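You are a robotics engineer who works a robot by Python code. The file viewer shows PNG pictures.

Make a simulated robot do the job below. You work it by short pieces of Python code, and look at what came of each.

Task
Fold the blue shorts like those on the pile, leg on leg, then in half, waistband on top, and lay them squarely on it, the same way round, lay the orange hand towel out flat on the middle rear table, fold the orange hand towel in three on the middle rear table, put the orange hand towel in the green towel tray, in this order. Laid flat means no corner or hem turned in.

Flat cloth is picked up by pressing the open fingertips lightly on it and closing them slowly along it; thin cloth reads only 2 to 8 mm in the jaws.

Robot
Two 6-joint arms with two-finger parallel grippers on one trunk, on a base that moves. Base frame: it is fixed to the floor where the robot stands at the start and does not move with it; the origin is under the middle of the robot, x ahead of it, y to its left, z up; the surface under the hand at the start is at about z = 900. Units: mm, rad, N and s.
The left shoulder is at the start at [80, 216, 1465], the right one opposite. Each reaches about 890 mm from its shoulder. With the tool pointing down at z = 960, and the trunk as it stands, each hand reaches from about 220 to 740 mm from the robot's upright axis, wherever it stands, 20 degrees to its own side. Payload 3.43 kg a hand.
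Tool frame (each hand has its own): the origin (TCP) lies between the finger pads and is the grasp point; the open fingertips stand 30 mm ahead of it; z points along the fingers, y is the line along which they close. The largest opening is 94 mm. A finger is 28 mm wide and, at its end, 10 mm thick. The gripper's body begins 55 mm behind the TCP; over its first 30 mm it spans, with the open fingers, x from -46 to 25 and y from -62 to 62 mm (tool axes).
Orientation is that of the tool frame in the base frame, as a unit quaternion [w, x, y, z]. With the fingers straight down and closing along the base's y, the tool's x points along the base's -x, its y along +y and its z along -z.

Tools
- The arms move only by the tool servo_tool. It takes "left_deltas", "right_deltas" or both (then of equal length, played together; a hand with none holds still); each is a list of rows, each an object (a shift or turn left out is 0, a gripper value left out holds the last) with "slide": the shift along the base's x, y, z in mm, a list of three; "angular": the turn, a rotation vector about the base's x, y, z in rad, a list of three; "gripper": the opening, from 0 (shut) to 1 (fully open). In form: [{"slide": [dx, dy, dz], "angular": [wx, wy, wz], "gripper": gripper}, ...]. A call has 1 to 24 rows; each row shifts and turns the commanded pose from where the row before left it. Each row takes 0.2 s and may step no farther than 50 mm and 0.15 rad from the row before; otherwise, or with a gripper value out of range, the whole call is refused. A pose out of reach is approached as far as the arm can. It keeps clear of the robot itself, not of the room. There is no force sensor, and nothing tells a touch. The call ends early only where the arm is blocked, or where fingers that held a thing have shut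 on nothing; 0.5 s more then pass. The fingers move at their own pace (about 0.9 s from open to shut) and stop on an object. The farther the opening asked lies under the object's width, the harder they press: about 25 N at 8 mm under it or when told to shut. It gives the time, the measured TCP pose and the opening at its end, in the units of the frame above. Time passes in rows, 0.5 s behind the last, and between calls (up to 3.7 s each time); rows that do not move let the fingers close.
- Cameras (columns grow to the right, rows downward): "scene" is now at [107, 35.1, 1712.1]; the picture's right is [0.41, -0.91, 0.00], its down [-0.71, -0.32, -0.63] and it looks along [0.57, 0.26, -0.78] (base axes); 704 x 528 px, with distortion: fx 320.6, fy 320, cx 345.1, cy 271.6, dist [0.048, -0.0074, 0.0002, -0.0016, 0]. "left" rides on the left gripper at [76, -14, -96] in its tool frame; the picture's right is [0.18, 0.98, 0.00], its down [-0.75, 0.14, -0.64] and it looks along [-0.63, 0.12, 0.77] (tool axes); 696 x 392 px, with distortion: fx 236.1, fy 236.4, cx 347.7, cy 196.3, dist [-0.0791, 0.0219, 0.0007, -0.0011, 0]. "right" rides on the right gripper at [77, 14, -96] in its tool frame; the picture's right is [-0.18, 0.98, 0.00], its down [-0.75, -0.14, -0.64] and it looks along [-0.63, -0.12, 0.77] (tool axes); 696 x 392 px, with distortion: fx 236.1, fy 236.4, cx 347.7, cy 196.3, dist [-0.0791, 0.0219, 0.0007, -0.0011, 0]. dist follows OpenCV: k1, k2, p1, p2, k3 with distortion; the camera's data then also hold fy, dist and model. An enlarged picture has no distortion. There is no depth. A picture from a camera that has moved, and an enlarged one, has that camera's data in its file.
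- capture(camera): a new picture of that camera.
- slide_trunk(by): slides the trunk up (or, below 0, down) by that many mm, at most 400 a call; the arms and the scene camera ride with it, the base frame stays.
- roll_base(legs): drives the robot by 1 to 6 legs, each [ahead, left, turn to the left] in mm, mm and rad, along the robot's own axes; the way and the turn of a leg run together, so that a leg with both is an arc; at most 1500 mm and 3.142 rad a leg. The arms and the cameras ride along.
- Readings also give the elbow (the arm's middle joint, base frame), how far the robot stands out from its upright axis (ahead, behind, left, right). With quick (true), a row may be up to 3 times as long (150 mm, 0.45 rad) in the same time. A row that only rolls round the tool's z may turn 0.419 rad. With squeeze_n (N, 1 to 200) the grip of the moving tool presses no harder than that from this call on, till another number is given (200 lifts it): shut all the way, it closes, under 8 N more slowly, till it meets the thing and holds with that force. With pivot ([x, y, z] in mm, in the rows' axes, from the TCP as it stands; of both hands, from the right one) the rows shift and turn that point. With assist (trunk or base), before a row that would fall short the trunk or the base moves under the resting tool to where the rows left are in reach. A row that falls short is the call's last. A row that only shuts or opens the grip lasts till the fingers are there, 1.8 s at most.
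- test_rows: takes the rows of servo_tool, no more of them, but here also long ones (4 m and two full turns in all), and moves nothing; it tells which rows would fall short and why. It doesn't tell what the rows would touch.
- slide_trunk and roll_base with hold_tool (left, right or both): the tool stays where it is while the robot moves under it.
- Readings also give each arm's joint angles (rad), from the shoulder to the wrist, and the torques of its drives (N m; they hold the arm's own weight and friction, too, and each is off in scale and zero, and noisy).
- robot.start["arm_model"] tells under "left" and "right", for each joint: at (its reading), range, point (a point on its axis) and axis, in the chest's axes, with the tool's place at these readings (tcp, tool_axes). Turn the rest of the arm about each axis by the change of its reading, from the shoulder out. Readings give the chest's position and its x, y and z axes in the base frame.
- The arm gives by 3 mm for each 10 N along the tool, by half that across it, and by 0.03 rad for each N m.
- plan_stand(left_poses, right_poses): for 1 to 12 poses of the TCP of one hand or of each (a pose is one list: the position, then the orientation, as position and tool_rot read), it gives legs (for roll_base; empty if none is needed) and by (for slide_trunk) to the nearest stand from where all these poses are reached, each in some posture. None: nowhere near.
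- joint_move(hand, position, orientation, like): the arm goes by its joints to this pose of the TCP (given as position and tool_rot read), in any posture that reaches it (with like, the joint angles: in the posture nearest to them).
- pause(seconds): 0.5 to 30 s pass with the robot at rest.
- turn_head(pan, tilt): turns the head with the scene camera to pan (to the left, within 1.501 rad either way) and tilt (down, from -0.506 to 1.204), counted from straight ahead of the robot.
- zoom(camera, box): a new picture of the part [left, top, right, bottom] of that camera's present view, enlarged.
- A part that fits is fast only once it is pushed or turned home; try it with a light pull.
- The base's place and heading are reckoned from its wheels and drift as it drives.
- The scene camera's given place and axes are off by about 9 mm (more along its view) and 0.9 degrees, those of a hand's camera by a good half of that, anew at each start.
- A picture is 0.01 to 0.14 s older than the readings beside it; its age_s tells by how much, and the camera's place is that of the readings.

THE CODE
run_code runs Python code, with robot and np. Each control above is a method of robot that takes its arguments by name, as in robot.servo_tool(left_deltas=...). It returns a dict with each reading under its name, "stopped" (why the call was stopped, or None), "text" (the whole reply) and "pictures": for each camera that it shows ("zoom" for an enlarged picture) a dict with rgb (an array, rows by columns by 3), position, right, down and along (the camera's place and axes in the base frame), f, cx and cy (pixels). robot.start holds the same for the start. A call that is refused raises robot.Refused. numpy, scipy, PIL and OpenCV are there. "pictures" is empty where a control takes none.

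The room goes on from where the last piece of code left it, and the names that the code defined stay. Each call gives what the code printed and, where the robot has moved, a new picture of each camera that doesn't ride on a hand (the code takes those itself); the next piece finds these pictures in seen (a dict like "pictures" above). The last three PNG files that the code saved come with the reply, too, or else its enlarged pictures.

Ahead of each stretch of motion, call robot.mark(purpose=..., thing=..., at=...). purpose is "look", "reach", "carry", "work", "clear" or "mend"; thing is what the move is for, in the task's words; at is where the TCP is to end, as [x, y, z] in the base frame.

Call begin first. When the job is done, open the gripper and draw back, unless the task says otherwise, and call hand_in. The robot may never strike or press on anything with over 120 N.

Request:
begin()

```text
The code runs in /workdir/runs/start0.
t: 0.0
left_position: [305.9, 400.2, 998.5]
left_tool_rot: [0.002, 0.0, 1.0, 0.002]
left_opening: 94.1
left_joint angles: [0.686, -0.134, 0.0, 2.149, 0.0, -2.009, -0.686]
left_joint torques: [-0.43, 5.46, 0.39, 6.67, -0.09, -0.05, 0.0]
left_elbow: [71.0, 208.0, 1101.0]
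right_position: [589.2, -14.5, 999.9]
right_tool_rot: [0.001, 0.001, 1.0, 0.0]
right_opening: 94.1
right_joint angles: [-0.377, 0.574, 0.0, 1.189, 0.0, -1.761, 0.377]
right_joint torques: [0.18, 14.51, -1.42, 6.4, 0.01, -0.03, 0.04]
right_elbow: [292.0, -132.0, 1181.0]
trunk travel left (down, up): [-796.0, 44.0]
robot x, y, heading: [0.1, -1.6, 0.002]
stands out: [640.0, 330.0, 460.0, 310.0]
chest position: [0.3, 0.1, 1464.9]
chest axes: [[1.0, 0.0, -0.0002], [0.0, 1.0, -0.0001], [0.0002, 0.0001, 1.0]]
head pan, tilt: [0.428, 0.887]
at 0 s; pictures: scene
```

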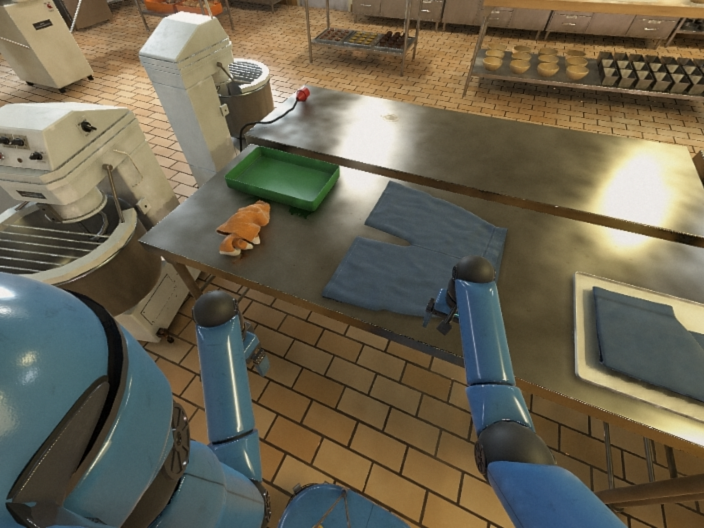

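```python
import numpy as np, cv2
from PIL import Image
print(robot.start.keys())
for k,v in robot.start.items():
    if k not in('pictures',): print(k, v)
p=robot.start['pictures']['scene']
print({k:v for k,v in p.items() if k!='rgb'})
def save(p,name):
    Image.fromarray(np.asarray(p['rgb']).astype(np.uint8)).save(name)
z1=robot.zoom(camera='scene',box=[300,160,540,340])['pictures']['zoom']; save(z1,'z1.png')
z2=robot.zoom(camera='scene',box=[524,260,704,430])['pictures']['zoom']; save(z2,'z2.png')
z3=robot.zoom(camera='scene',box=[130,120,370,300])['pictures']['zoom']; save(z3,'z3.png')
print({k:v for k,v in z1.items() if k!='rgb'}, z1['rgb'].shape)
```

```text
dict_keys(['stopped', 'text', 't', 'left_position', 'left_tool_rot', 'left_opening', 'left_joint angles', 'left_joint torques', 'left_elbow', 'right_position', 'right_tool_rot', 'right_opening', 'right_joint angles', 'right_joint torques', 'right_elbow', 'trunk travel left (down, up)', 'robot x, y, heading', 'stands out', 'chest position', 'chest axes', 'head pan, tilt', 'pictures', 'arm_model'])
stopped None
text t: 0.0
left_position: [305.9, 400.2, 998.5]
left_tool_rot: [0.002, 0.0, 1.0, 0.002]
left_opening: 94.1
left_joint angles: [0.686, -0.134, 0.0, 2.149, 0.0, -2.009, -0.686]
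left_joint torques: [-0.43, 5.46, 0.39, 6.67, -0.09, -0.05, 0.0]
left_elbow: [71.0, 208.0, 1101.0]
right_position: [589.2, -14.5, 999.9]
right_tool_rot: [0.001, 0.001, 1.0, 0.0]
right_opening: 94.1
right_joint angles: [-0.377, 0.574, 0.0, 1.189, 0.0, -1.761, 0.377]
right_joint torques: [0.18, 14.51, -1.42, 6.4, 0.01, -0.03, 0.04]
right_elbow: [292.0, -132.0, 1181.0]
trunk travel left (down, up): [-796.0, 44.0]
robot x, y, heading: [0.1, -1.6, 0.002]
stands out: [640.0, 330.0, 460.0, 310.0]
chest position: [0.3, 0.1, 1464.9]
chest axes: [[1.0, 0.0, -0.0002], [0.0, 1.0, -0.0001], [0.0002, 0.0001, 1.0]]
head pan, tilt: [0.428, 0.887]
t 0.0
left_position [305.9, 400.2, 998.5]
left_tool_rot [0.002, 0.0, 1.0, 0.002]
left_opening 94.1
left_joint angles [0.686, -0.134, 0.0, 2.149, 0.0, -2.009, -0.686]
left_joint torques [-0.43, 5.46, 0.39, 6.67, -0.09, -0.05, 0.0]
left_elbow [71.0, 208.0, 1101.0]
right_position [589.2, -14.5, 999.9]
right_tool_rot [0.001, 0.001, 1.0, 0.0]
right_opening 94.1
right_joint angles [-0.377, 0.574, 0.0, 1.189, 0.0, -1.761, 0.377]
right_joint torques [0.18, 14.51, -1.42, 6.4, 0.01, -0.03, 0.04]
right_elbow [292.0, -132.0, 1181.0]
trunk travel left (down, up) [-796.0, 44.0]
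robot x, y, heading [0.1, -1.6, 0.002]
stands out [640.0, 330.0, 460.0, 310.0]
chest position [0.3, 0.1, 1464.9]
chest axes [[1.0, 0.0, -0.0002], [0.0, 1.0, -0.0001], [0.0002, 0.0001, 1.0]]
head pan, tilt [0.428, 0.887]
arm_model {'left': {'at': [0.68522, -0.13526, 0.0, 2.14937, 0.0, -2.00922, -0.68522], 'range': [[-1.8675, 1.8675], [-1.15192, 2.16421], [0.0, 0.0], [0.03491, 2.56563], [-2.86234, 2.86234], [-2.00713, 2.00713], [-3.00197, 3.00197]], 'point': [[79.7, 215.5, 102.1], [79.7, 215.5, 0.2], [68.4, 206.3, -107.5], [70.3, 207.8, -363.9], [153.7, 276.0, -353.7], [304.7, 399.4, -261.0], [305.0, 399.6, -331.0]], 'axis': [[-0.0002, -0.0001, 1.0], [0.6329, -0.7743, 0.0001], [0.0, 0.0, 0.0], [0.6329, -0.7743, 0.0001], [-0.6993, -0.5717, -0.4291], [0.6328, -0.7743, 0.0001], [-0.004, -0.0031, 1.0]], 'slides': [False, False, False, False, False, False, False], 'tcp': [305.5, 400.1, -466.0], 'tool_axes': [[-1.0, 0.0, -0.004], [0.0, 1.0, 0.0031], [0.004, 0.0031, -1.0]]}, 'right': {'at': [-0.37629, 0.57456, 0.0, 1.18805, -0.00017, -1.76086, 0.37717], 'range': [[-1.8675, 1.8675], [-1.15192, 2.16421], [0.0, 0.0], [0.03491, 2.56563], [-2.86234, 2.86234], [-2.00713, 2.00713], [-3.00197, 3.00197]], 'point': [[79.7, -215.7, 102.1], [79.7, -215.7, 0.2], [134.7, -194.0, -91.0], [291.9, -131.9, -283.9], [391.2, -92.7, -300.8], [588.4, -14.8, -259.5], [588.5, -14.8, -329.5]], 'axis': [[0.0002, 0.0001, -1.0], [0.3674, -0.9301, 0.0], [0.0, 0.0, 0.0], [0.3674, -0.9301, 0.0], [0.9129, 0.3607, 0.1909], [0.3674, -0.9301, 0.0002], [0.0021, 0.0006, -1.0]], 'slides': [False, False, False, False, False, False, False], 'tcp': [588.8, -14.7, -464.5], 'tool_axes': [[-1.0, 0.0011, -0.0021], [0.0011, 1.0, 0.0006], [0.0021, 0.0006, -1.0]]}}
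{'position': array([ 107. ,   35.1, 1712.1]), 'right': array([ 0.4146, -0.91  ,  0.    ]), 'down': array([-0.7058, -0.3216, -0.6312]), 'along': array([ 0.5744,  0.2617, -0.7756]), 'f': 320.6, 'cx': 345.1, 'cy': 271.6, 'fy': 320.0, 'dist': array([ 0.048 , -0.0074,  0.0002, -0.0016,  0.    ]), 'model': 'radial', 'age_s': 0.09}
{'position': array([ 107. ,   35.1, 1712.1]), 'right': array([ 0.4146, -0.91  ,  0.    ]), 'down': array([-0.7058, -0.3216, -0.6312]), 'along': array([ 0.5744,  0.2617, -0.7756]), 'f': 938.2, 'cx': 136.4, 'cy': 324.9, 'age_s': 0.09} (525, 704, 3)
at 0 s; pictures: z1.png, z2.png, z3.png
```

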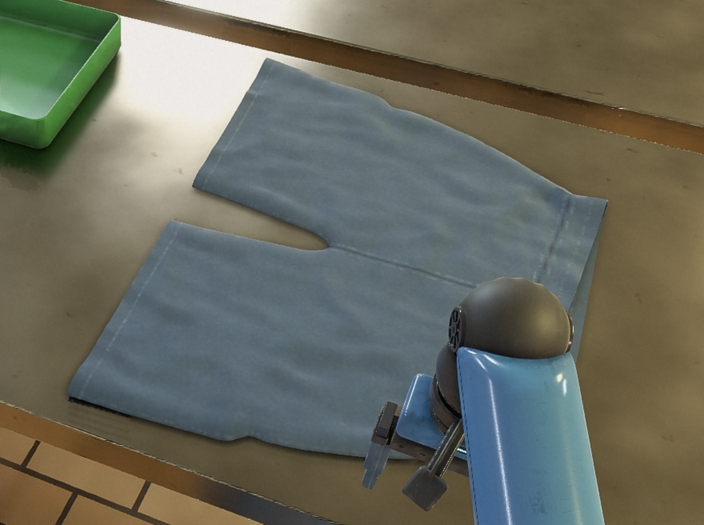

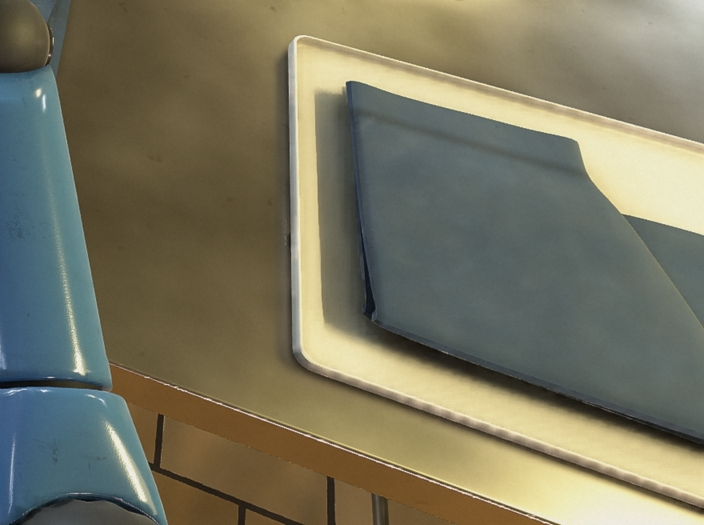

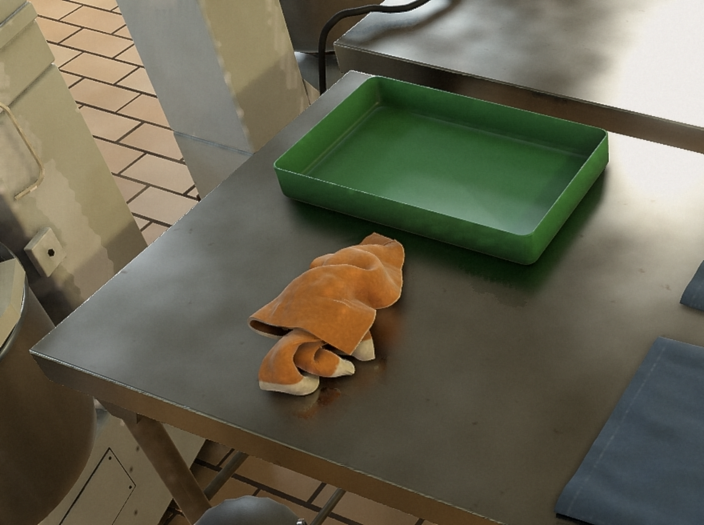

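```python
S0=robot.start['pictures']['scene']
robot.mark(purpose='look',thing='pile of shorts',at=[589.2,-14.5,999.9])
r=robot.turn_head(pan=-0.6,tilt=0.8)
print(r['text'])
S1=robot.capture(camera='scene')['pictures']['scene']
```

```text
t: 1.7
left_position: [305.9, 400.2, 998.5]
left_tool_rot: [0.002, 0.0, 1.0, 0.002]
left_opening: 94.1
left_joint angles: [0.686, -0.134, 0.0, 2.149, 0.0, -2.009, -0.686]
left_joint torques: [-0.47, 5.43, 0.39, 6.68, -0.11, -0.04, -0.01]
left_elbow: [71.0, 208.0, 1101.0]
right_position: [589.2, -14.6, 999.9]
right_tool_rot: [0.001, 0.001, 1.0, 0.0]
right_opening: 94.1
right_joint angles: [-0.377, 0.574, 0.0, 1.189, 0.0, -1.761, 0.377]
right_joint torques: [0.27, 14.49, -1.68, 6.23, 0.05, 0.04, 0.06]
right_elbow: [292.0, -132.0, 1181.0]
trunk travel left (down, up): [-796.0, 44.0]
robot x, y, heading: [0.1, -1.6, 0.002]
stands out: [640.0, 330.0, 460.0, 310.0]
chest position: [0.3, 0.1, 1464.9]
chest axes: [[1.0, 0.0, -0.0002], [0.0, 1.0, -0.0001], [0.0002, 0.0001, 1.0]]
head pan, tilt: [-0.6, 0.799]
at 2 s; pictures: scene
```

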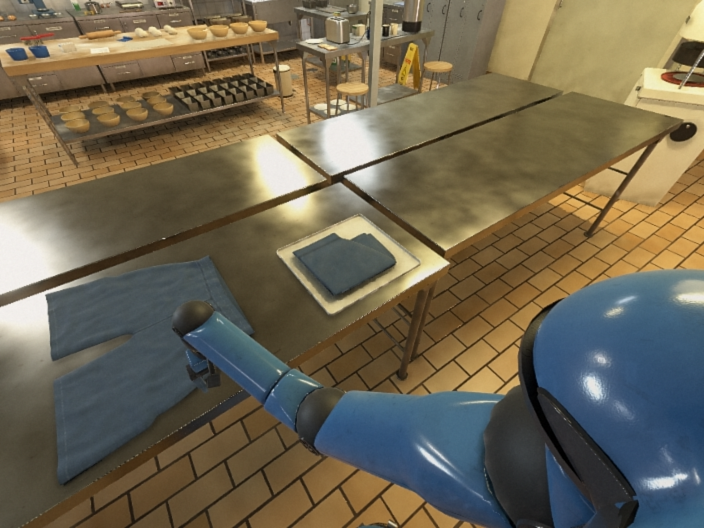

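```python
z4=robot.zoom(camera='scene',box=[270,200,430,320])['pictures']['zoom']; save(z4,'z4.png')
z5=robot.zoom(camera='scene',box=[285,220,405,310])['pictures']['zoom']; save(z5,'z5.png')
z6=robot.zoom(camera='scene',box=[0,240,340,495])['pictures']['zoom']; save(z6,'z6.png')
```

```text
at 2 s; pictures: z4.png, z5.png, z6.png
```

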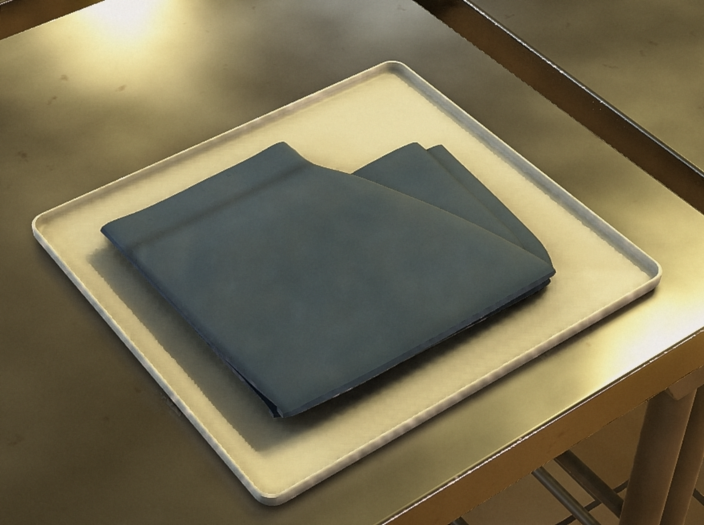

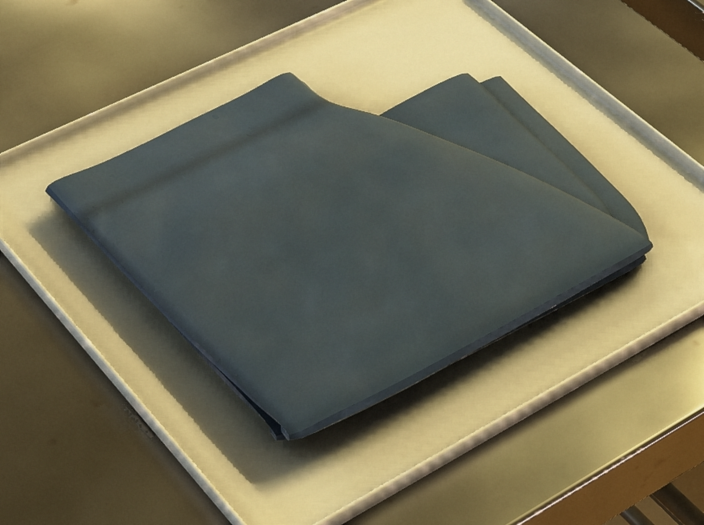

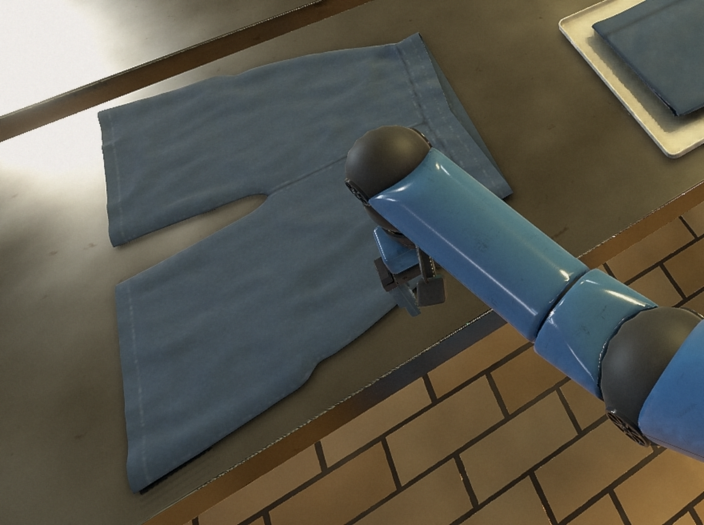

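```python
def proj(p,P):
    P=np.asarray(P,float); d=P-np.asarray(p['position'])
    X=d@np.asarray(p['right']); Y=d@np.asarray(p['down']); Z=d@np.asarray(p['along'])
    Zs=np.where(Z>1,Z,np.nan)
    x=X/Zs; y=Y/Zs
    if 'dist' in p and p['dist'] is not None:
        k1,k2,p1,p2,k3=p['dist']; r2=x*x+y*y
        f=1+k1*r2+k2*r2**2+k3*r2**3
        bad=r2>3.5
        x,y=x*f+2*p1*x*y+p2*(r2+2*x*x), y*f+p1*(r2+2*y*y)+2*p2*x*y
        x=np.where(bad,np.nan,x)
    return np.stack([p['f']*x+p['cx'],p.get('fy',p['f'])*y+p['cy']],-1)
def ray(p,uv):
    uv=np.asarray(uv,float).reshape(-1,1,2)
    K=np.array([[p['f'],0,p['cx']],[0,p.get('fy',p['f']),p['cy']],[0,0,1]])
    D=np.asarray(p['dist'],float) if 'dist' in p else np.zeros(5)
    n=cv2.undistortPointsIter(uv,K,D,None,None,(3,50,1e-9)).reshape(-1,2)
    d=n[:,:1]*np.asarray(p['right'])+n[:,1:]*np.asarray(p['down'])+np.asarray(p['along'])
    return d/np.linalg.norm(d,axis=1,keepdims=True)
def bp(p,uv,z=900):
    d=ray(p,uv); o=np.asarray(p['position'])
    t=(z-o[2])/d[:,2]
    return o+d*t[:,None]
from PIL import ImageDraw
def ortho(p,xr,yr,z=900,s=1.0,name=None,grid=50,gain=1.0,pts=None):
    # image: up = +x, left = +y ; s px per mm
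    H=int((xr[1]-xr[0])*s); W=int((yr[1]-yr[0])*s)
    xs=xr[1]-(np.arange(H)+.5)/s; ys=yr[1]-(np.arange(W)+.5)/s
    X,Y=np.meshgrid(xs,ys,indexing='ij')
    uv=proj(p,np.stack([X,Y,np.full_like(X,z)],-1)); uv=np.nan_to_num(uv,nan=-100).astype(np.float32)
    im=cv2.remap(np.asarray(p['rgb']).astype(np.uint8),uv[...,0],uv[...,1],cv2.INTER_CUBIC)
    if gain!=1: im=np.clip(255*(im/255.)**(1/gain),0,255).astype(np.uint8)
    I=Image.fromarray(im)
    if grid:
        d=ImageDraw.Draw(I,'RGBA')
        for x in np.arange(np.ceil(xr[0]/grid)*grid,xr[1],grid):
            v=(xr[1]-x)*s; d.line([(0,v),(W,v)],fill=(255,255,0,55)); d.text((2,v-10),str(int(x)),fill=(255,255,0,255))
        for y in np.arange(np.ceil(yr[0]/grid)*grid,yr[1],grid):
            u=(yr[1]-y)*s; d.line([(u,0),(u,H)],fill=(255,255,0,55)); d.text((u+2,2),str(int(y)),fill=(255,255,0,255))
    if pts is not None:
        d=ImageDraw.Draw(I,'RGBA')
        for q in pts:
            u=(yr[1]-q[1])*s; v=(xr[1]-q[0])*s; d.ellipse([u-3,v-3,u+3,v+3],outline=(255,0,0,255))
    if name: I.save(name)
    return I
ortho(S0,(350,1300),(-700,1200),s=0.6,name='o0.png',grid=100)
ortho(S1,(350,1300),(-1000,600),s=0.7,name='o1.png',grid=100)
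ortho(z4,(450,1000),(-850,-300),z=915,s=1.6,name='o2.png',gain=1.4)
```

```text
at 2 s; pictures: o0.png, o1.png, o2.png
```

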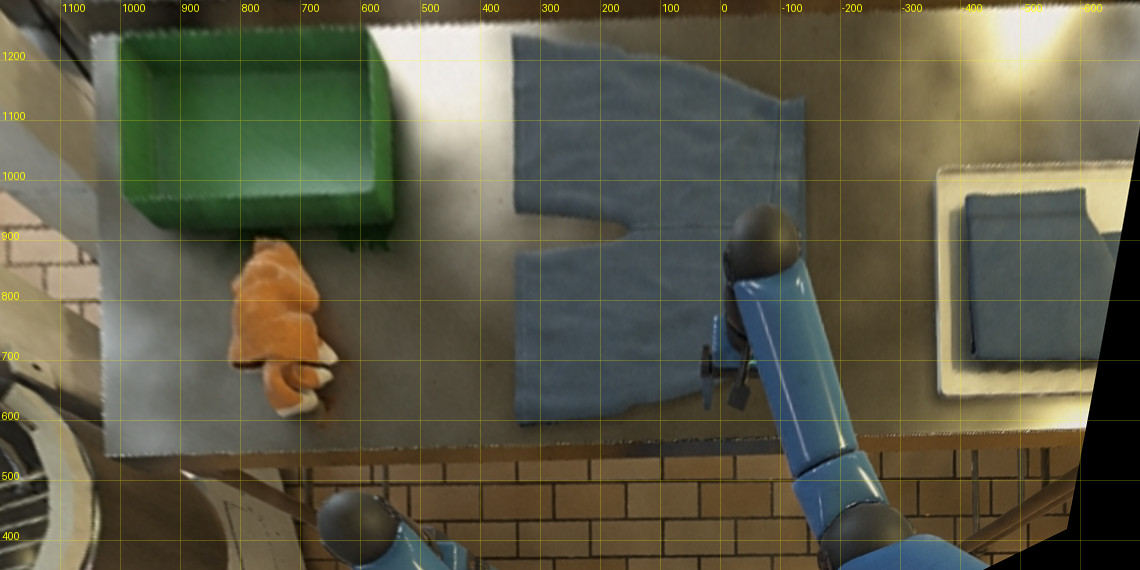

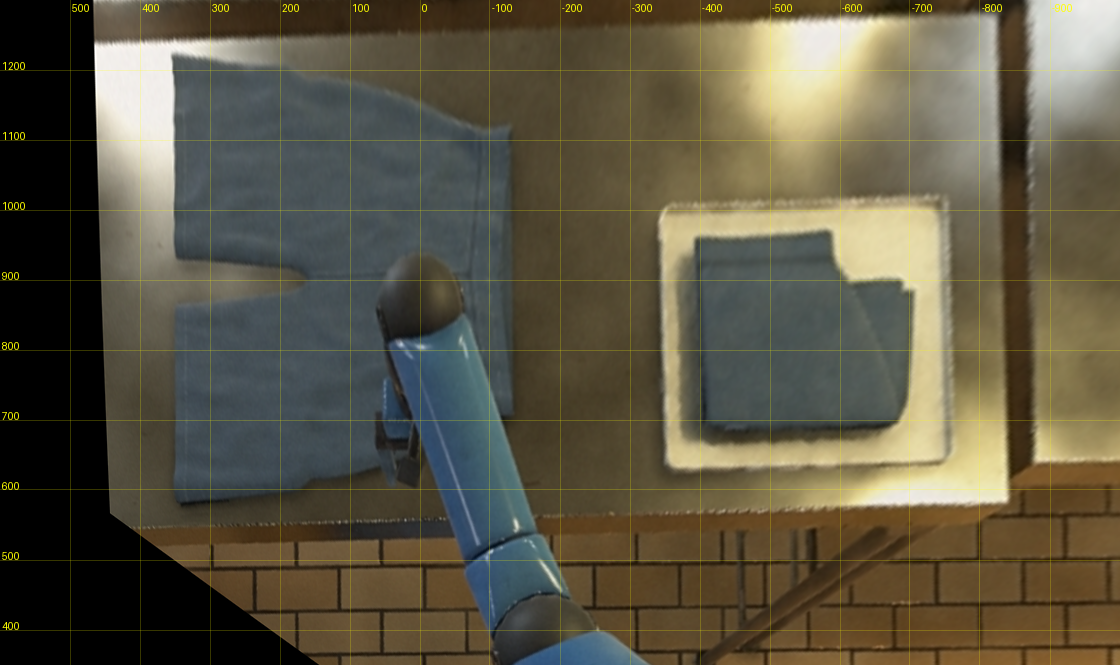

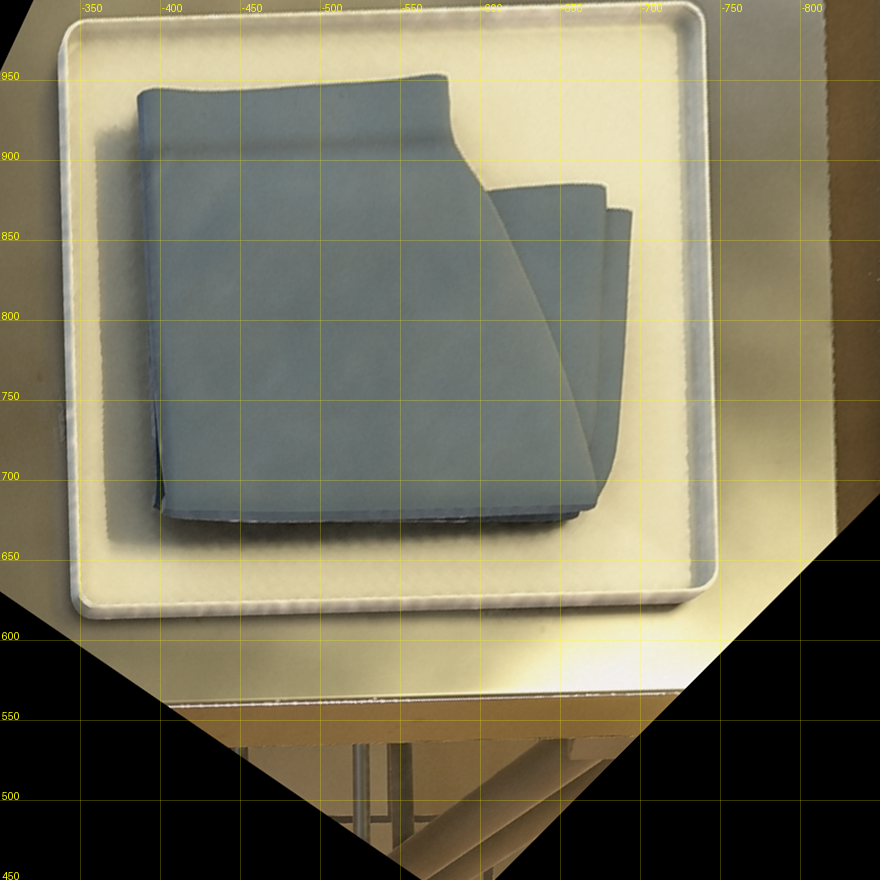

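```python
R0=robot.capture(camera='right')['pictures']['right']; save(R0,'r0.png')
L0=robot.capture(camera='left')['pictures']['left']; save(L0,'l0.png')
z7=robot.zoom(camera='scene',box=[240,250,520,528])['pictures']['zoom']; save(z7,'z7.png')
print({k:v for k,v in R0.items() if k!='rgb'})
print(bp(S0,[[330,484],[300,490],[370,500],[280,525],[405,525]],z=300))
```

```text
{'position': array([5.1190e+02, 2.0000e-01, 1.0967e+03]), 'right': array([1.851e-01, 9.827e-01, 8.000e-04]), 'down': array([ 0.751 , -0.142 ,  0.6448]), 'along': array([ 0.6337, -0.1188, -0.7644]), 'f': 236.1, 'cx': 347.7, 'cy': 196.3, 'fy': 236.4, 'dist': array([-0.0791,  0.0219,  0.0007, -0.0011,  0.    ]), 'model': 'radial', 'age_s': 0.1}
[[ 221.33745667  146.71298624  300.        ]
 [ 161.32889806  237.37588984  300.        ]
 [ 238.57608442   -2.91993565  300.        ]
 [  50.47275016  250.99269077  300.        ]
 [ 225.67492851 -135.72637469  300.        ]]
at 2 s; pictures: r0.png, l0.png, z7.png
```

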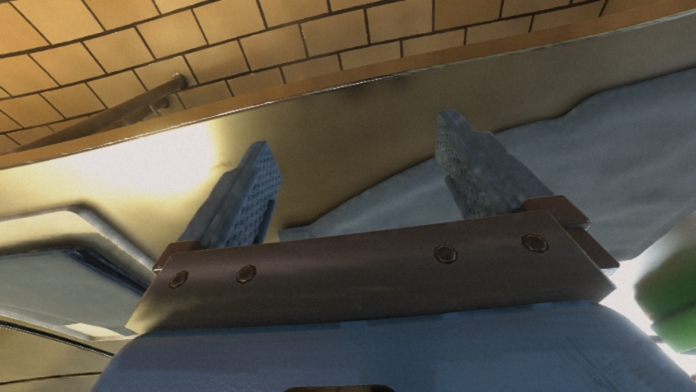

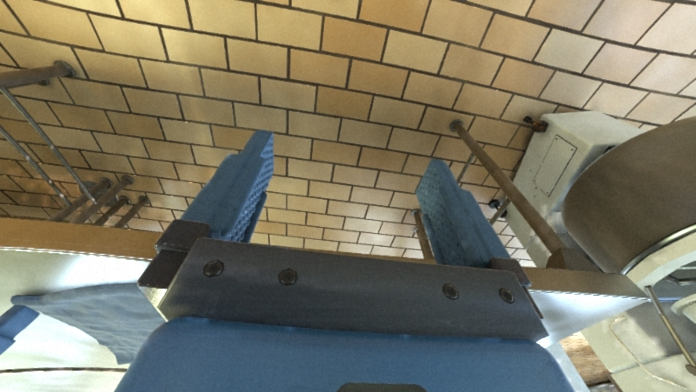

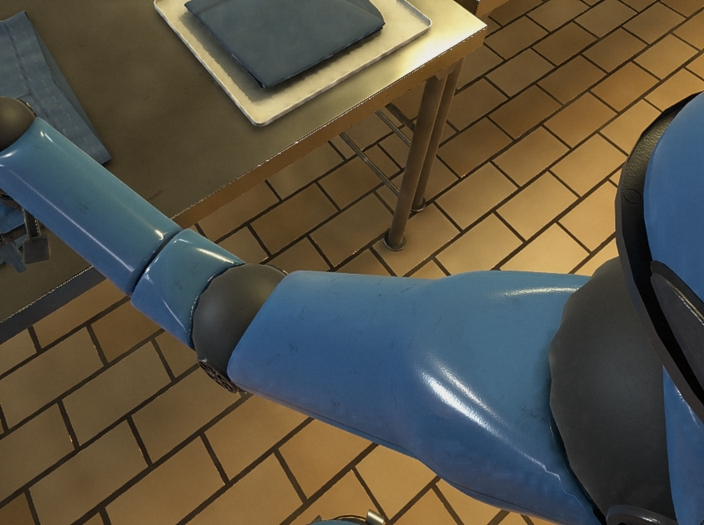

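```python
from scipy.spatial.transform import Rotation as Rot
def q2R(q): return Rot.from_quat([q[1],q[2],q[3],q[0]])
def R2q(R):
    q=R.as_quat(); return [float(q[3]),float(q[0]),float(q[1]),float(q[2])]
DOWN=q2R([0,0,1,0])
def ori(yaw=0,tilt=0,tdir=0):
    # yaw about z from the default; then the fingers lean by tilt toward the heading tdir (deg)
    a=np.radians(tdir); ax=np.array([np.sin(a),-np.cos(a),0])
    return Rot.from_rotvec(ax*np.radians(tilt))*Rot.from_rotvec([0,0,np.radians(yaw)])*DOWN
print(ori(0,30,0).as_matrix().round(2))
for x in (1000,1050,1100,1150,1205):
  for t in (0,20,35):
    try:
        r=robot.plan_stand(left_poses=[[x,330,930]+R2q(ori(0,t))])
        print(x,t,r['text'].replace('\n',' | ')[:250])
    except robot.Refused as e: print(x,t,'ref',e)
z8=robot.zoom(camera='scene',box=[330,468,410,528])['pictures']['zoom']; save(z8,'z8.png')
Image.fromarray(S0['rgb'][440:528,250:450]).resize((1000,440),Image.BICUBIC).save('z9.png')
```

```text
[[-0.87  0.    0.5 ]
 [ 0.    1.    0.  ]
 [-0.5   0.   -0.87]]
1000 0 legs: [[450.0, 0.0, 0.0]] | by: -100.0
1000 20 legs: [[375.0, 0.0, 0.0]] | by: -100.0
1000 35 legs: [[300.0, 0.0, 0.0]] | by: -200.0
1050 0 legs: [[375.0, 150.0, 0.0], [0.0, 0.0, -0.524]] | by: -100.0
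1050 20 legs: [[375.0, 75.0, 0.0]] | by: -200.0
1050 35 legs: [[375.0, 75.0, 0.0]] | by: -100.0
1100 0 legs: [[375.0, 225.0, 0.0], [0.0, 0.0, -1.047]] | by: -100.0
1100 20 legs: [[450.0, 0.0, 0.0]] | by: -200.0
1100 35 legs: [[450.0, 0.0, 0.0]] | by: -100.0
1150 0 legs: [[375.0, 150.0, 0.0], [0.0, 0.0, -0.524]] | by: -200.0
1150 20 legs: [[450.0, 75.0, 0.0]] | by: -300.0
1150 35 legs: [[450.0, 0.0, 0.0]] | by: -200.0
1205 0 legs: [[375.0, 225.0, 0.0], [0.0, 0.0, -1.047]] | by: -200.0
1205 20 legs: [[375.0, 225.0, 0.0], [0.0, 0.0, -1.047]] | by: -300.0
1205 35 legs: [[450.0, 75.0, 0.0]] | by: -300.0
at 2 s; pictures: scene, z8.png, z9.png
```

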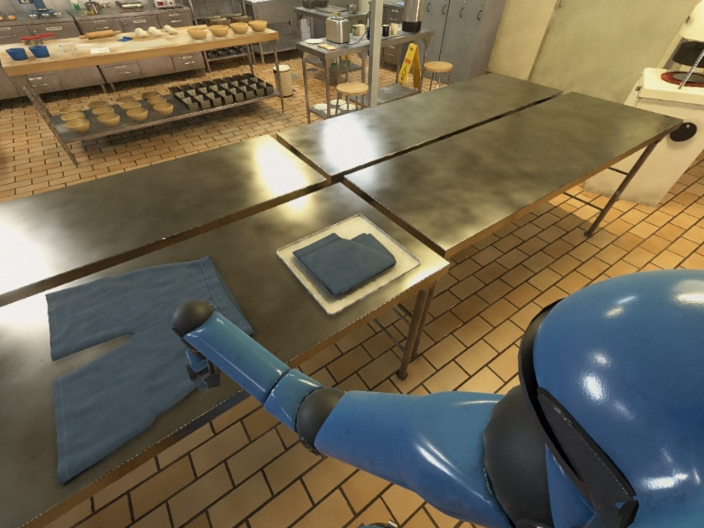

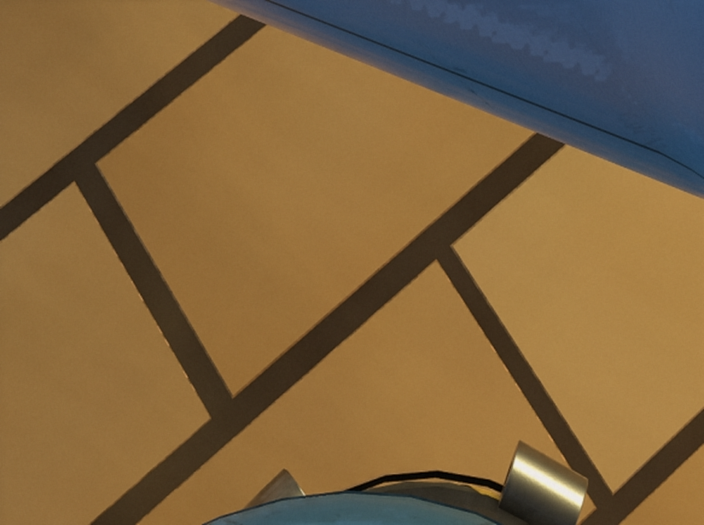

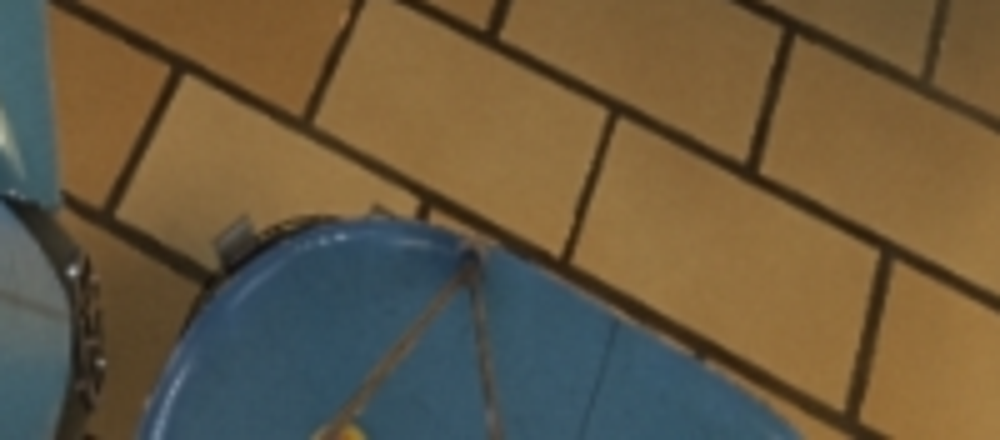

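```python
AM=robot.start['arm_model']
def fk(hand,q,full=False):
    m=AM[hand]; R=np.eye(3); t=np.zeros(3); pts=[]
    for i in range(7):
        p=np.array(m['point'][i]); pts.append(R@p+t)
        a=np.array(m['axis'][i])
        if np.linalg.norm(a)<.5: continue
        Ri=Rot.from_rotvec(a/np.linalg.norm(a)*(q[i]-m['at'][i])).as_matrix()
        t=t+R@(p-Ri@p); R=R@Ri
    P=R@np.array(m['tcp'])+t; T=R@np.array(m['tool_axes']).T
    return (P,T,np.array(pts)) if full else (P,T)
from scipy.optimize import least_squares
IDX=[0,1,3,4,5,6]
def ik(hand,P,R,q0,base=(0,0,0),zc=1465):
    Rb=Rot.from_rotvec([0,0,base[2]]).as_matrix(); o=np.array([base[0],base[1],zc])
    Pl=Rb.T@(np.array(P,float)-o); Rl=Rb.T@R.as_matrix()
    rg=np.array(AM[hand]['range'])[IDX]
    def f(x):
        q=np.zeros(7); q[IDX]=x; p,T=fk(hand,q)
        return np.r_[p-Pl,200*Rot.from_matrix(T@Rl.T).as_rotvec()]
    x0=np.clip(np.array(q0,float)[IDX],rg[:,0]+1e-3,rg[:,1]-1e-3)
    s=least_squares(f,x0,bounds=(rg[:,0],rg[:,1]),xtol=1e-6,ftol=1e-6)
    q=np.zeros(7); q[IDX]=s.x
    pts=fk(hand,q,True)[2]@Rb.T+o
    return q,np.linalg.norm(s.fun),pts
def toolpts(pos,q,pts): return np.array(pos)+q2R(q).apply(pts)
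def overlay(p,P,name,scale=1):
    I=Image.fromarray(np.asarray(p['rgb']).astype(np.uint8)); 
    if scale!=1: I=I.resize((int(I.width*scale),int(I.height*scale)),Image.BICUBIC)
    d=ImageDraw.Draw(I)
    for u,v in (proj(p,P)+.5)*scale-.5:
        if np.isfinite(u): d.ellipse([u-2,v-2,u+2,v+2],fill=(255,0,0))
    I.save(name)
def tips(op=94): return np.array([[x,s*y,30] for s in(1,-1) for y in (op/2,op/2+10) for x in(-14,14)]+[[0,0,0]])
st=robot.start
zg=robot.zoom(camera='scene',box=[160,330,260,405])['pictures']['zoom']
P=toolpts(st['right_position'],st['right_tool_rot'],tips())
overlay(zg,P,'g1.png'); overlay(R0,P,'g2.png',1.5)
overlay(z1,P,'g3.png',1.5)
```

```text
at 2 s; pictures: g1.png, g2.png, g3.png
```

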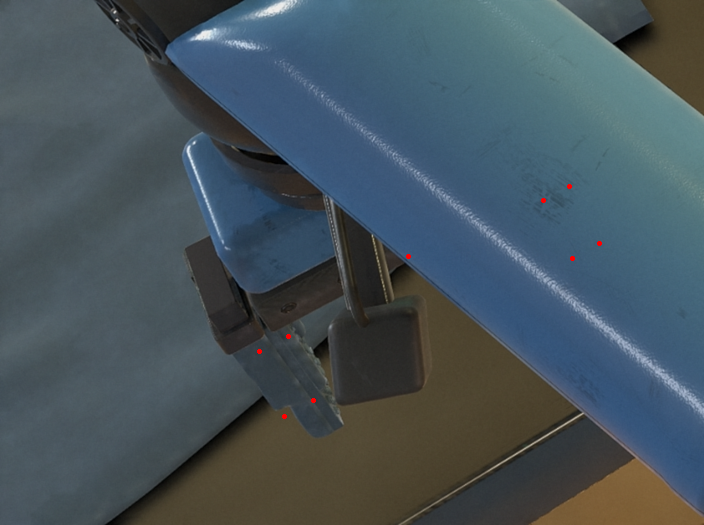

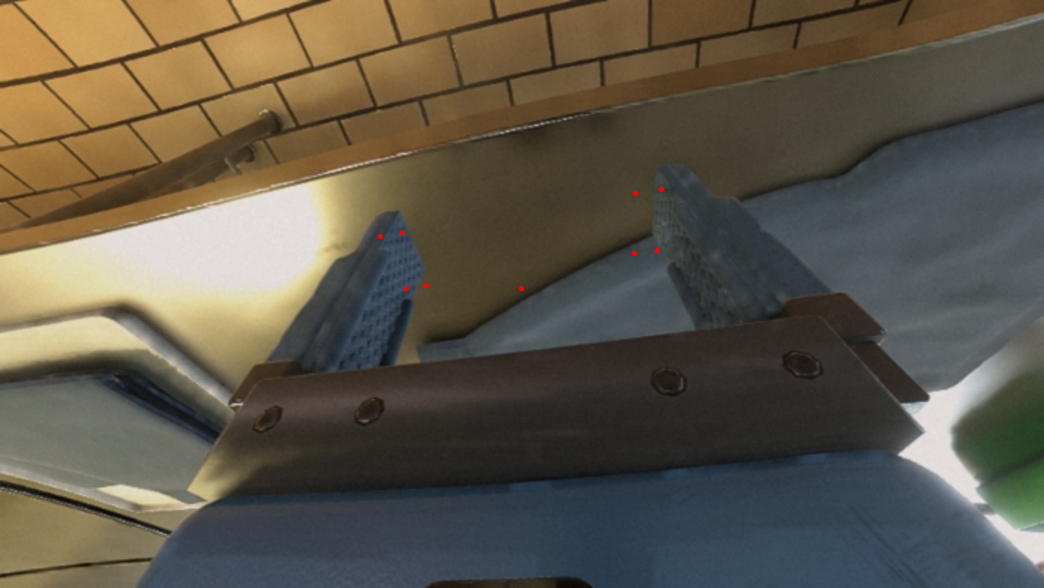

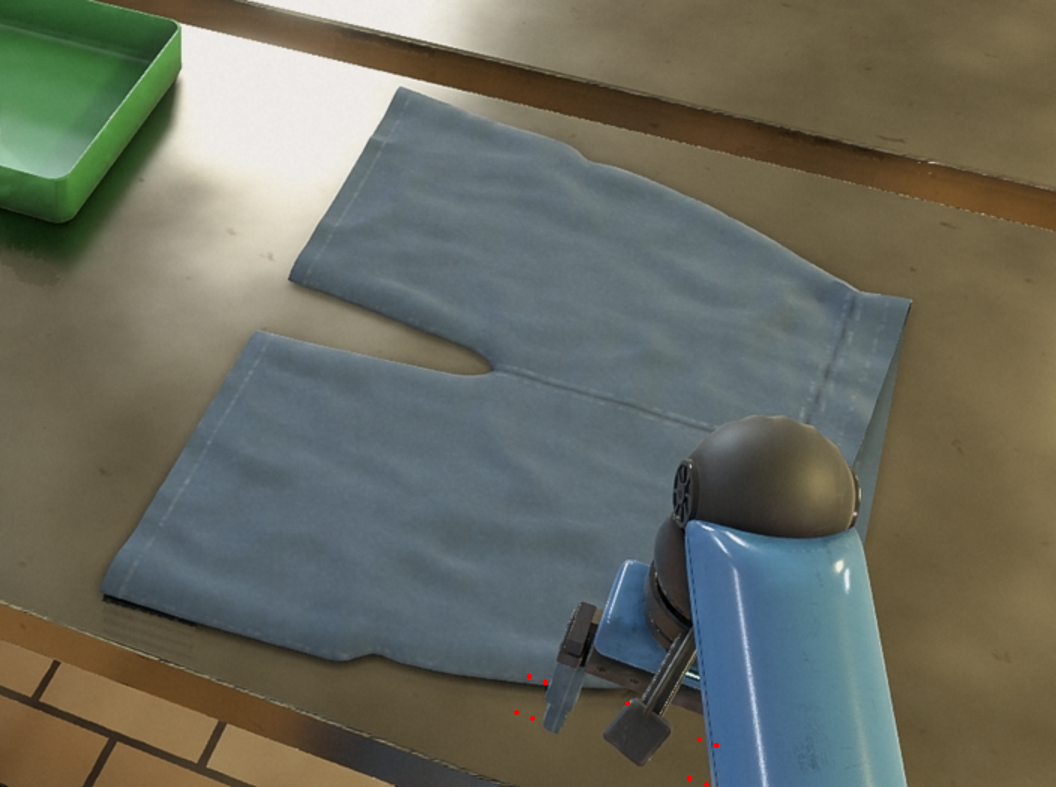

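```python
def corr(p,e):
    # e: rotation (3, camera axes), shift (3, camera axes)
    A=np.stack([p['right'],p['down'],p['along']],1)
    B=A@Rot.from_rotvec(e[:3]).as_matrix()
    q=dict(p); q['position']=np.asarray(p['position'])+A@e[3:6]; q['right'],q['down'],q['along']=B.T
    return q
def plane_matches(pa,pb,xr,yr,z,s,win=25,srch=22,step=40,thr=0.8):
    A=np.array(ortho(pa,xr,yr,z,s,grid=0).convert('L')).astype(np.float32); B=np.array(ortho(pb,xr,yr,z,s,grid=0).convert('L')).astype(np.float32)
    out=[]
    cs=cv2.goodFeaturesToTrack(A,400,0.01,step//2,blockSize=9)
    for u,v in cs.reshape(-1,2).astype(int):
        m=win+srch
        if u<m or v<m or u>=A.shape[1]-m-1 or v>=A.shape[0]-m-1: continue
        T=A[v-win:v+win+1,u-win:u+win+1]; W=B[v-m:v+m+1,u-m:u+m+1]
        if (T==0).sum()>5 or (W==0).sum()>50: continue
        c=cv2.matchTemplate(W,T,cv2.TM_CCOEFF_NORMED); _,mx,_,(a,b)=cv2.minMaxLoc(c)
        if mx<thr or a in(0,2*srch) or b in (0,2*srch): continue
        da=(c[b,a-1]-c[b,a+1])/(2*(c[b,a-1]-2*c[b,a]+c[b,a+1])); db=(c[b-1,a]-c[b+1,a])/(2*(c[b-1,a]-2*c[b,a]+c[b+1,a]))
        Pa=[xr[1]-(v+.5)/s,yr[1]-(u+.5)/s,z]; Pb=[xr[1]-(v+b+db-srch+.5)/s,yr[1]-(u+a+da-srch+.5)/s,z]
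        out.append((proj(pa,Pa),proj(pb,Pb),np.array(Pa),np.array(Pb),mx))
    return out
M1=plane_matches(S0,S1,(150,1000),(-1100,700),0,0.4,win=20,srch=18)
M2=plane_matches(S0,S1,(2000,5000),(-2500,1200),0,0.15,win=18,srch=14)
M3=plane_matches(S0,S1,(450,1400),(-800,600),900,0.7,win=20,srch=22,thr=.9)
for M in(M1,M2,M3):
    print(len(M))
    for m in M[:14]: print(m[2].round(),(m[3]-m[2]).round(1),round(m[4],2))
Image.fromarray(S0['rgb'][320:400,220:300]).resize((800,800),Image.BICUBIC).save('g1.png')
Image.fromarray(z1['rgb'][380:525,330:475]).resize((870,870),Image.BICUBIC).save('g2.png')
Image.fromarray(zg['rgb'][270:470,190:390]).resize((800,800),Image.BICUBIC).save('g3.png')
```

```text
16
[ 401. -224.    0.] [-13.1   9.6   0. ] 0.98
[531. -99.   0.] [-13.8   9.5   0. ] 0.97
[541.  34.   0.] [-13.8   8.8   0. ] 0.96
[671. 161.   0.] [-14.1   8.2   0. ] 0.97
[664.  34.   0.] [-14.6   8.7   0. ] 0.98
[794. 164.   0.] [-14.9   8.4   0. ] 0.98
[674. -96.   0.] [-14.5   9.6   0. ] 0.98
[804. 291.   0.] [-15.    6.8   0. ] 0.98
[ 814. -736.    0.] [-14.4  11.7   0. ] 0.91
[ 804. -861.    0.] [-14.8  12.4   0. ] 0.95
[804.  31.   0.] [-15.    8.5   0. ] 0.98
[789. -81.   0.] [-15.4   9.5   0. ] 0.96
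[724. 159.   0.] [-13.9   8.2   0. ] 0.97
[856. 291.   0.] [-14.4   7.    0. ] 0.98
66
[ 4137. -1477.     0.] [-82.6  31.1   0. ] 0.94
[2710. -663.    0.] [-49.4  44.1   0. ] 0.95
[ 2730. -1263.     0.] [-46.1 -31.5   0. ] 0.99
[ 4150. -1343.     0.] [-79.3  26.3   0. ] 0.94
[4110. -937.    0.] [-85.7  20.5   0. ] 0.94
[4103. -683.    0.] [-85.3  16.5   0. ] 0.93
[4103. -483.    0.] [-87.   13.3   0. ] 0.94
[ 4283. -1003.     0.] [-78.2  22.5   0. ] 0.87
[4083.   97.    0.] [-88.6   2.6   0. ] 0.95
[4110.  -83.    0.] [-87.8   6.9   0. ] 0.94
[4277. -830.    0.] [-78.7  18.4   0. ] 0.89
[ 4417. -1217.     0.] [-81.1  26.    0. ] 0.89
[ 4550. -1357.     0.] [-85.5  28.    0. ] 0.87
[4083. -217.    0.] [-86.9   9.4   0. ] 0.95
55
[ 982. -605.  900.] [-15.2  19.8   0. ] 0.99
[ 971. -414.  900.] [-14.9  16.    0. ] 0.99
[ 914. -634.  900.] [-14.2  19.8   0. ] 0.99
[ 581. -469.  900.] [-11.6 -17.8   0. ] 0.94
[ 578. -376.  900.] [-10.4   0.5   0. ] 0.93
[1239.  342.  900.] [-20.    6.6   0. ] 0.97
[ 579. -416.  900.] [-12.  21.   0.] 0.93
[1291. -526.  900.] [-18.7 -14.9   0. ] 1.0
[ 576. -331.  900.] [ -8.7 -27.5   0. ] 0.93
[ 649. -368.  900.] [-11.5  13.    0. ] 0.99
[1261.  396.  900.] [-20.5 -11.5   0. ] 0.99
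[1292. -568.  900.] [-18.5  -4.4   0. ] 0.99
[1288. -456.  900.] [-20.1  22.6   0. ] 0.99
[1022. -412.  900.] [-14.8  19.3   0. ] 0.93
at 2 s; pictures: g1.png, g2.png, g3.png
```

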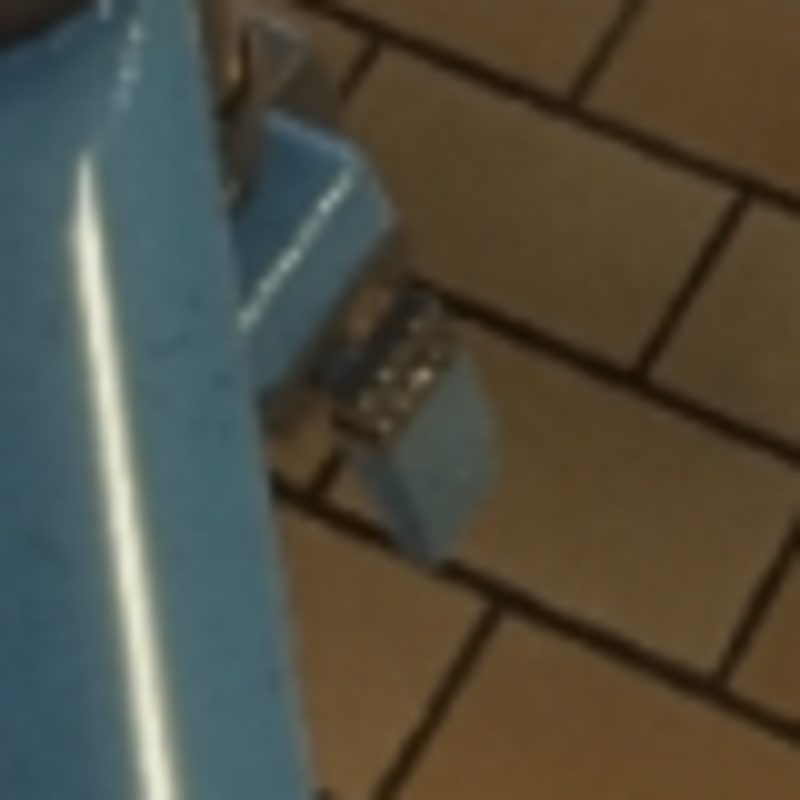

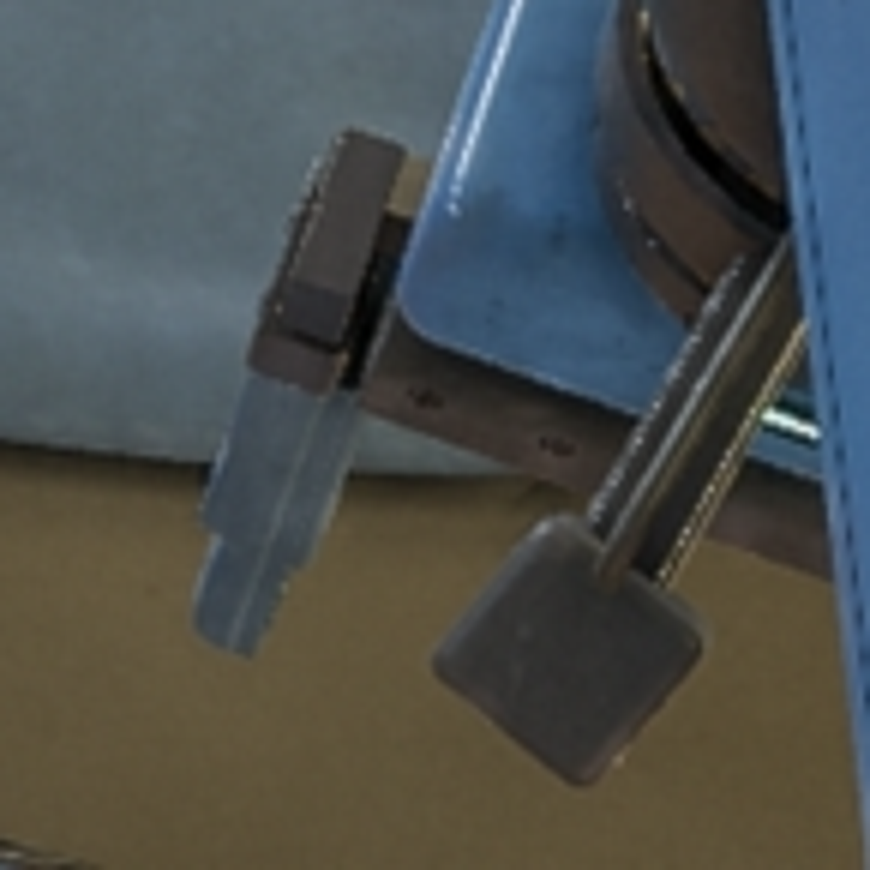

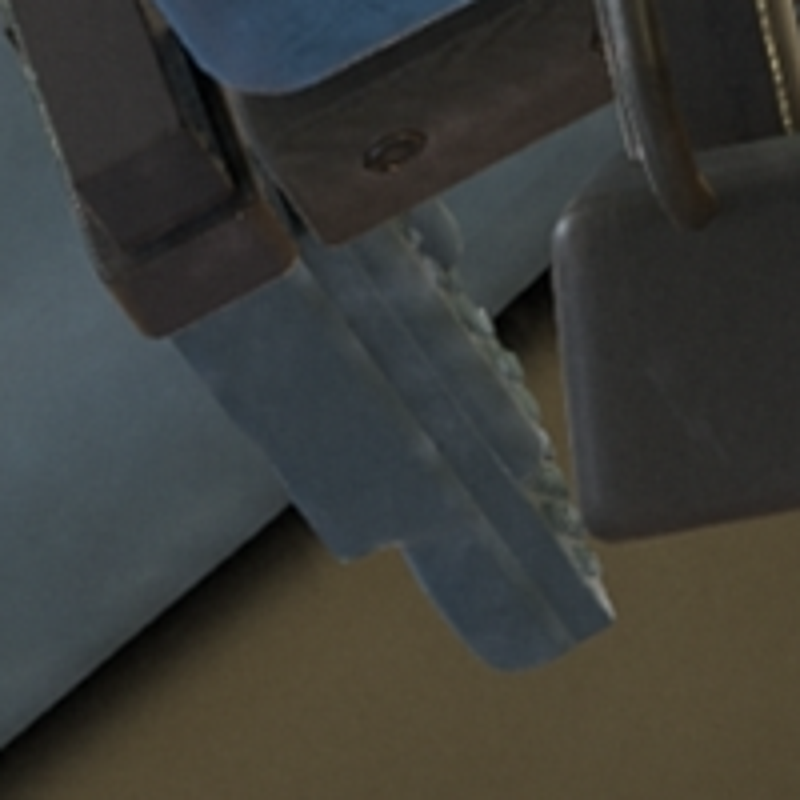

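```python
OBS=[(z1,toolpts(st['right_position'],st['right_tool_rot'],[14,47,30]),(371.2,489.0)),
     (zg,toolpts(st['right_position'],st['right_tool_rot'],[14,47,30]),(343.2,424.5)),
     (S0,toolpts(st['left_position'],st['left_tool_rot'],[14,-48,30]),(261.0,375.0))]
def res(x,det=False):
    e=x[:6]; a=corr(S0,e); b=corr(S1,e); r=[]
    for M,z in((M1,0),(M2,0),(M3,x[6])):
        ua=np.array([m[0] for m in M]); ub=np.array([m[1] for m in M])
        r.append((proj(b,bp(a,ua,z))-ub).ravel()/0.3)
    ro=np.concatenate([(proj(corr(p,e),P)-uv)/p['f']*900/1.5 for p,P,uv in OBS])
    pr=np.r_[e[:3]/0.012,e[3:]/7,(x[6]-900)/5]
    if det: return r,ro,pr
    rr=np.concatenate(r); rr=np.sign(rr)*np.sqrt(np.log1p(rr**2))*.6
    return np.r_[rr,ro,pr]
best=None
for seed in range(6):
    x0=np.r_[np.random.RandomState(seed).randn(3)*.01,np.zeros(3),900]
    s=least_squares(res,x0,x_scale=[.01]*3+[10]*4)
    if best is None or s.cost<best.cost: best=s
s=best; print(s.x.round(4),s.cost, np.sqrt(np.diag(np.linalg.inv(s.jac.T@s.jac))).round(4))
r,ro,pr=res(s.x,True); print([np.median(np.abs(k))*.3 for k in r],(ro*1.5).round(1))
ES=s.x[:6]
ortho(corr(z1,ES),(520,1300),(-250,450),z=903,s=1.2,name='o0.png',gain=1.2)
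ortho(corr(z6,ES),(520,1300),(-250,450),z=903,s=1.2,name='o1.png',gain=1.2)
ortho(R0,(520,1300),(-250,450),z=903,s=1.2,name='o2.png',gain=1.2)
```

```text
[-3.400000e-03 -1.100000e-02 -2.600000e-03 -4.201000e+00 -1.036670e+01
  6.993400e+00  9.049419e+02] 85.83086745130598 [7.0000e-04 1.1000e-03 1.1000e-03 5.4570e-01 1.0568e+00 1.2830e+00
 4.2074e+00]
[np.float64(0.136666046011527), np.float64(0.20375374811237634), np.float64(0.8720189464773541)] [ 0.5  0.8  0.7 -0.7 -2.4  0.1]
at 2 s; pictures: o0.png, o1.png, o2.png
```

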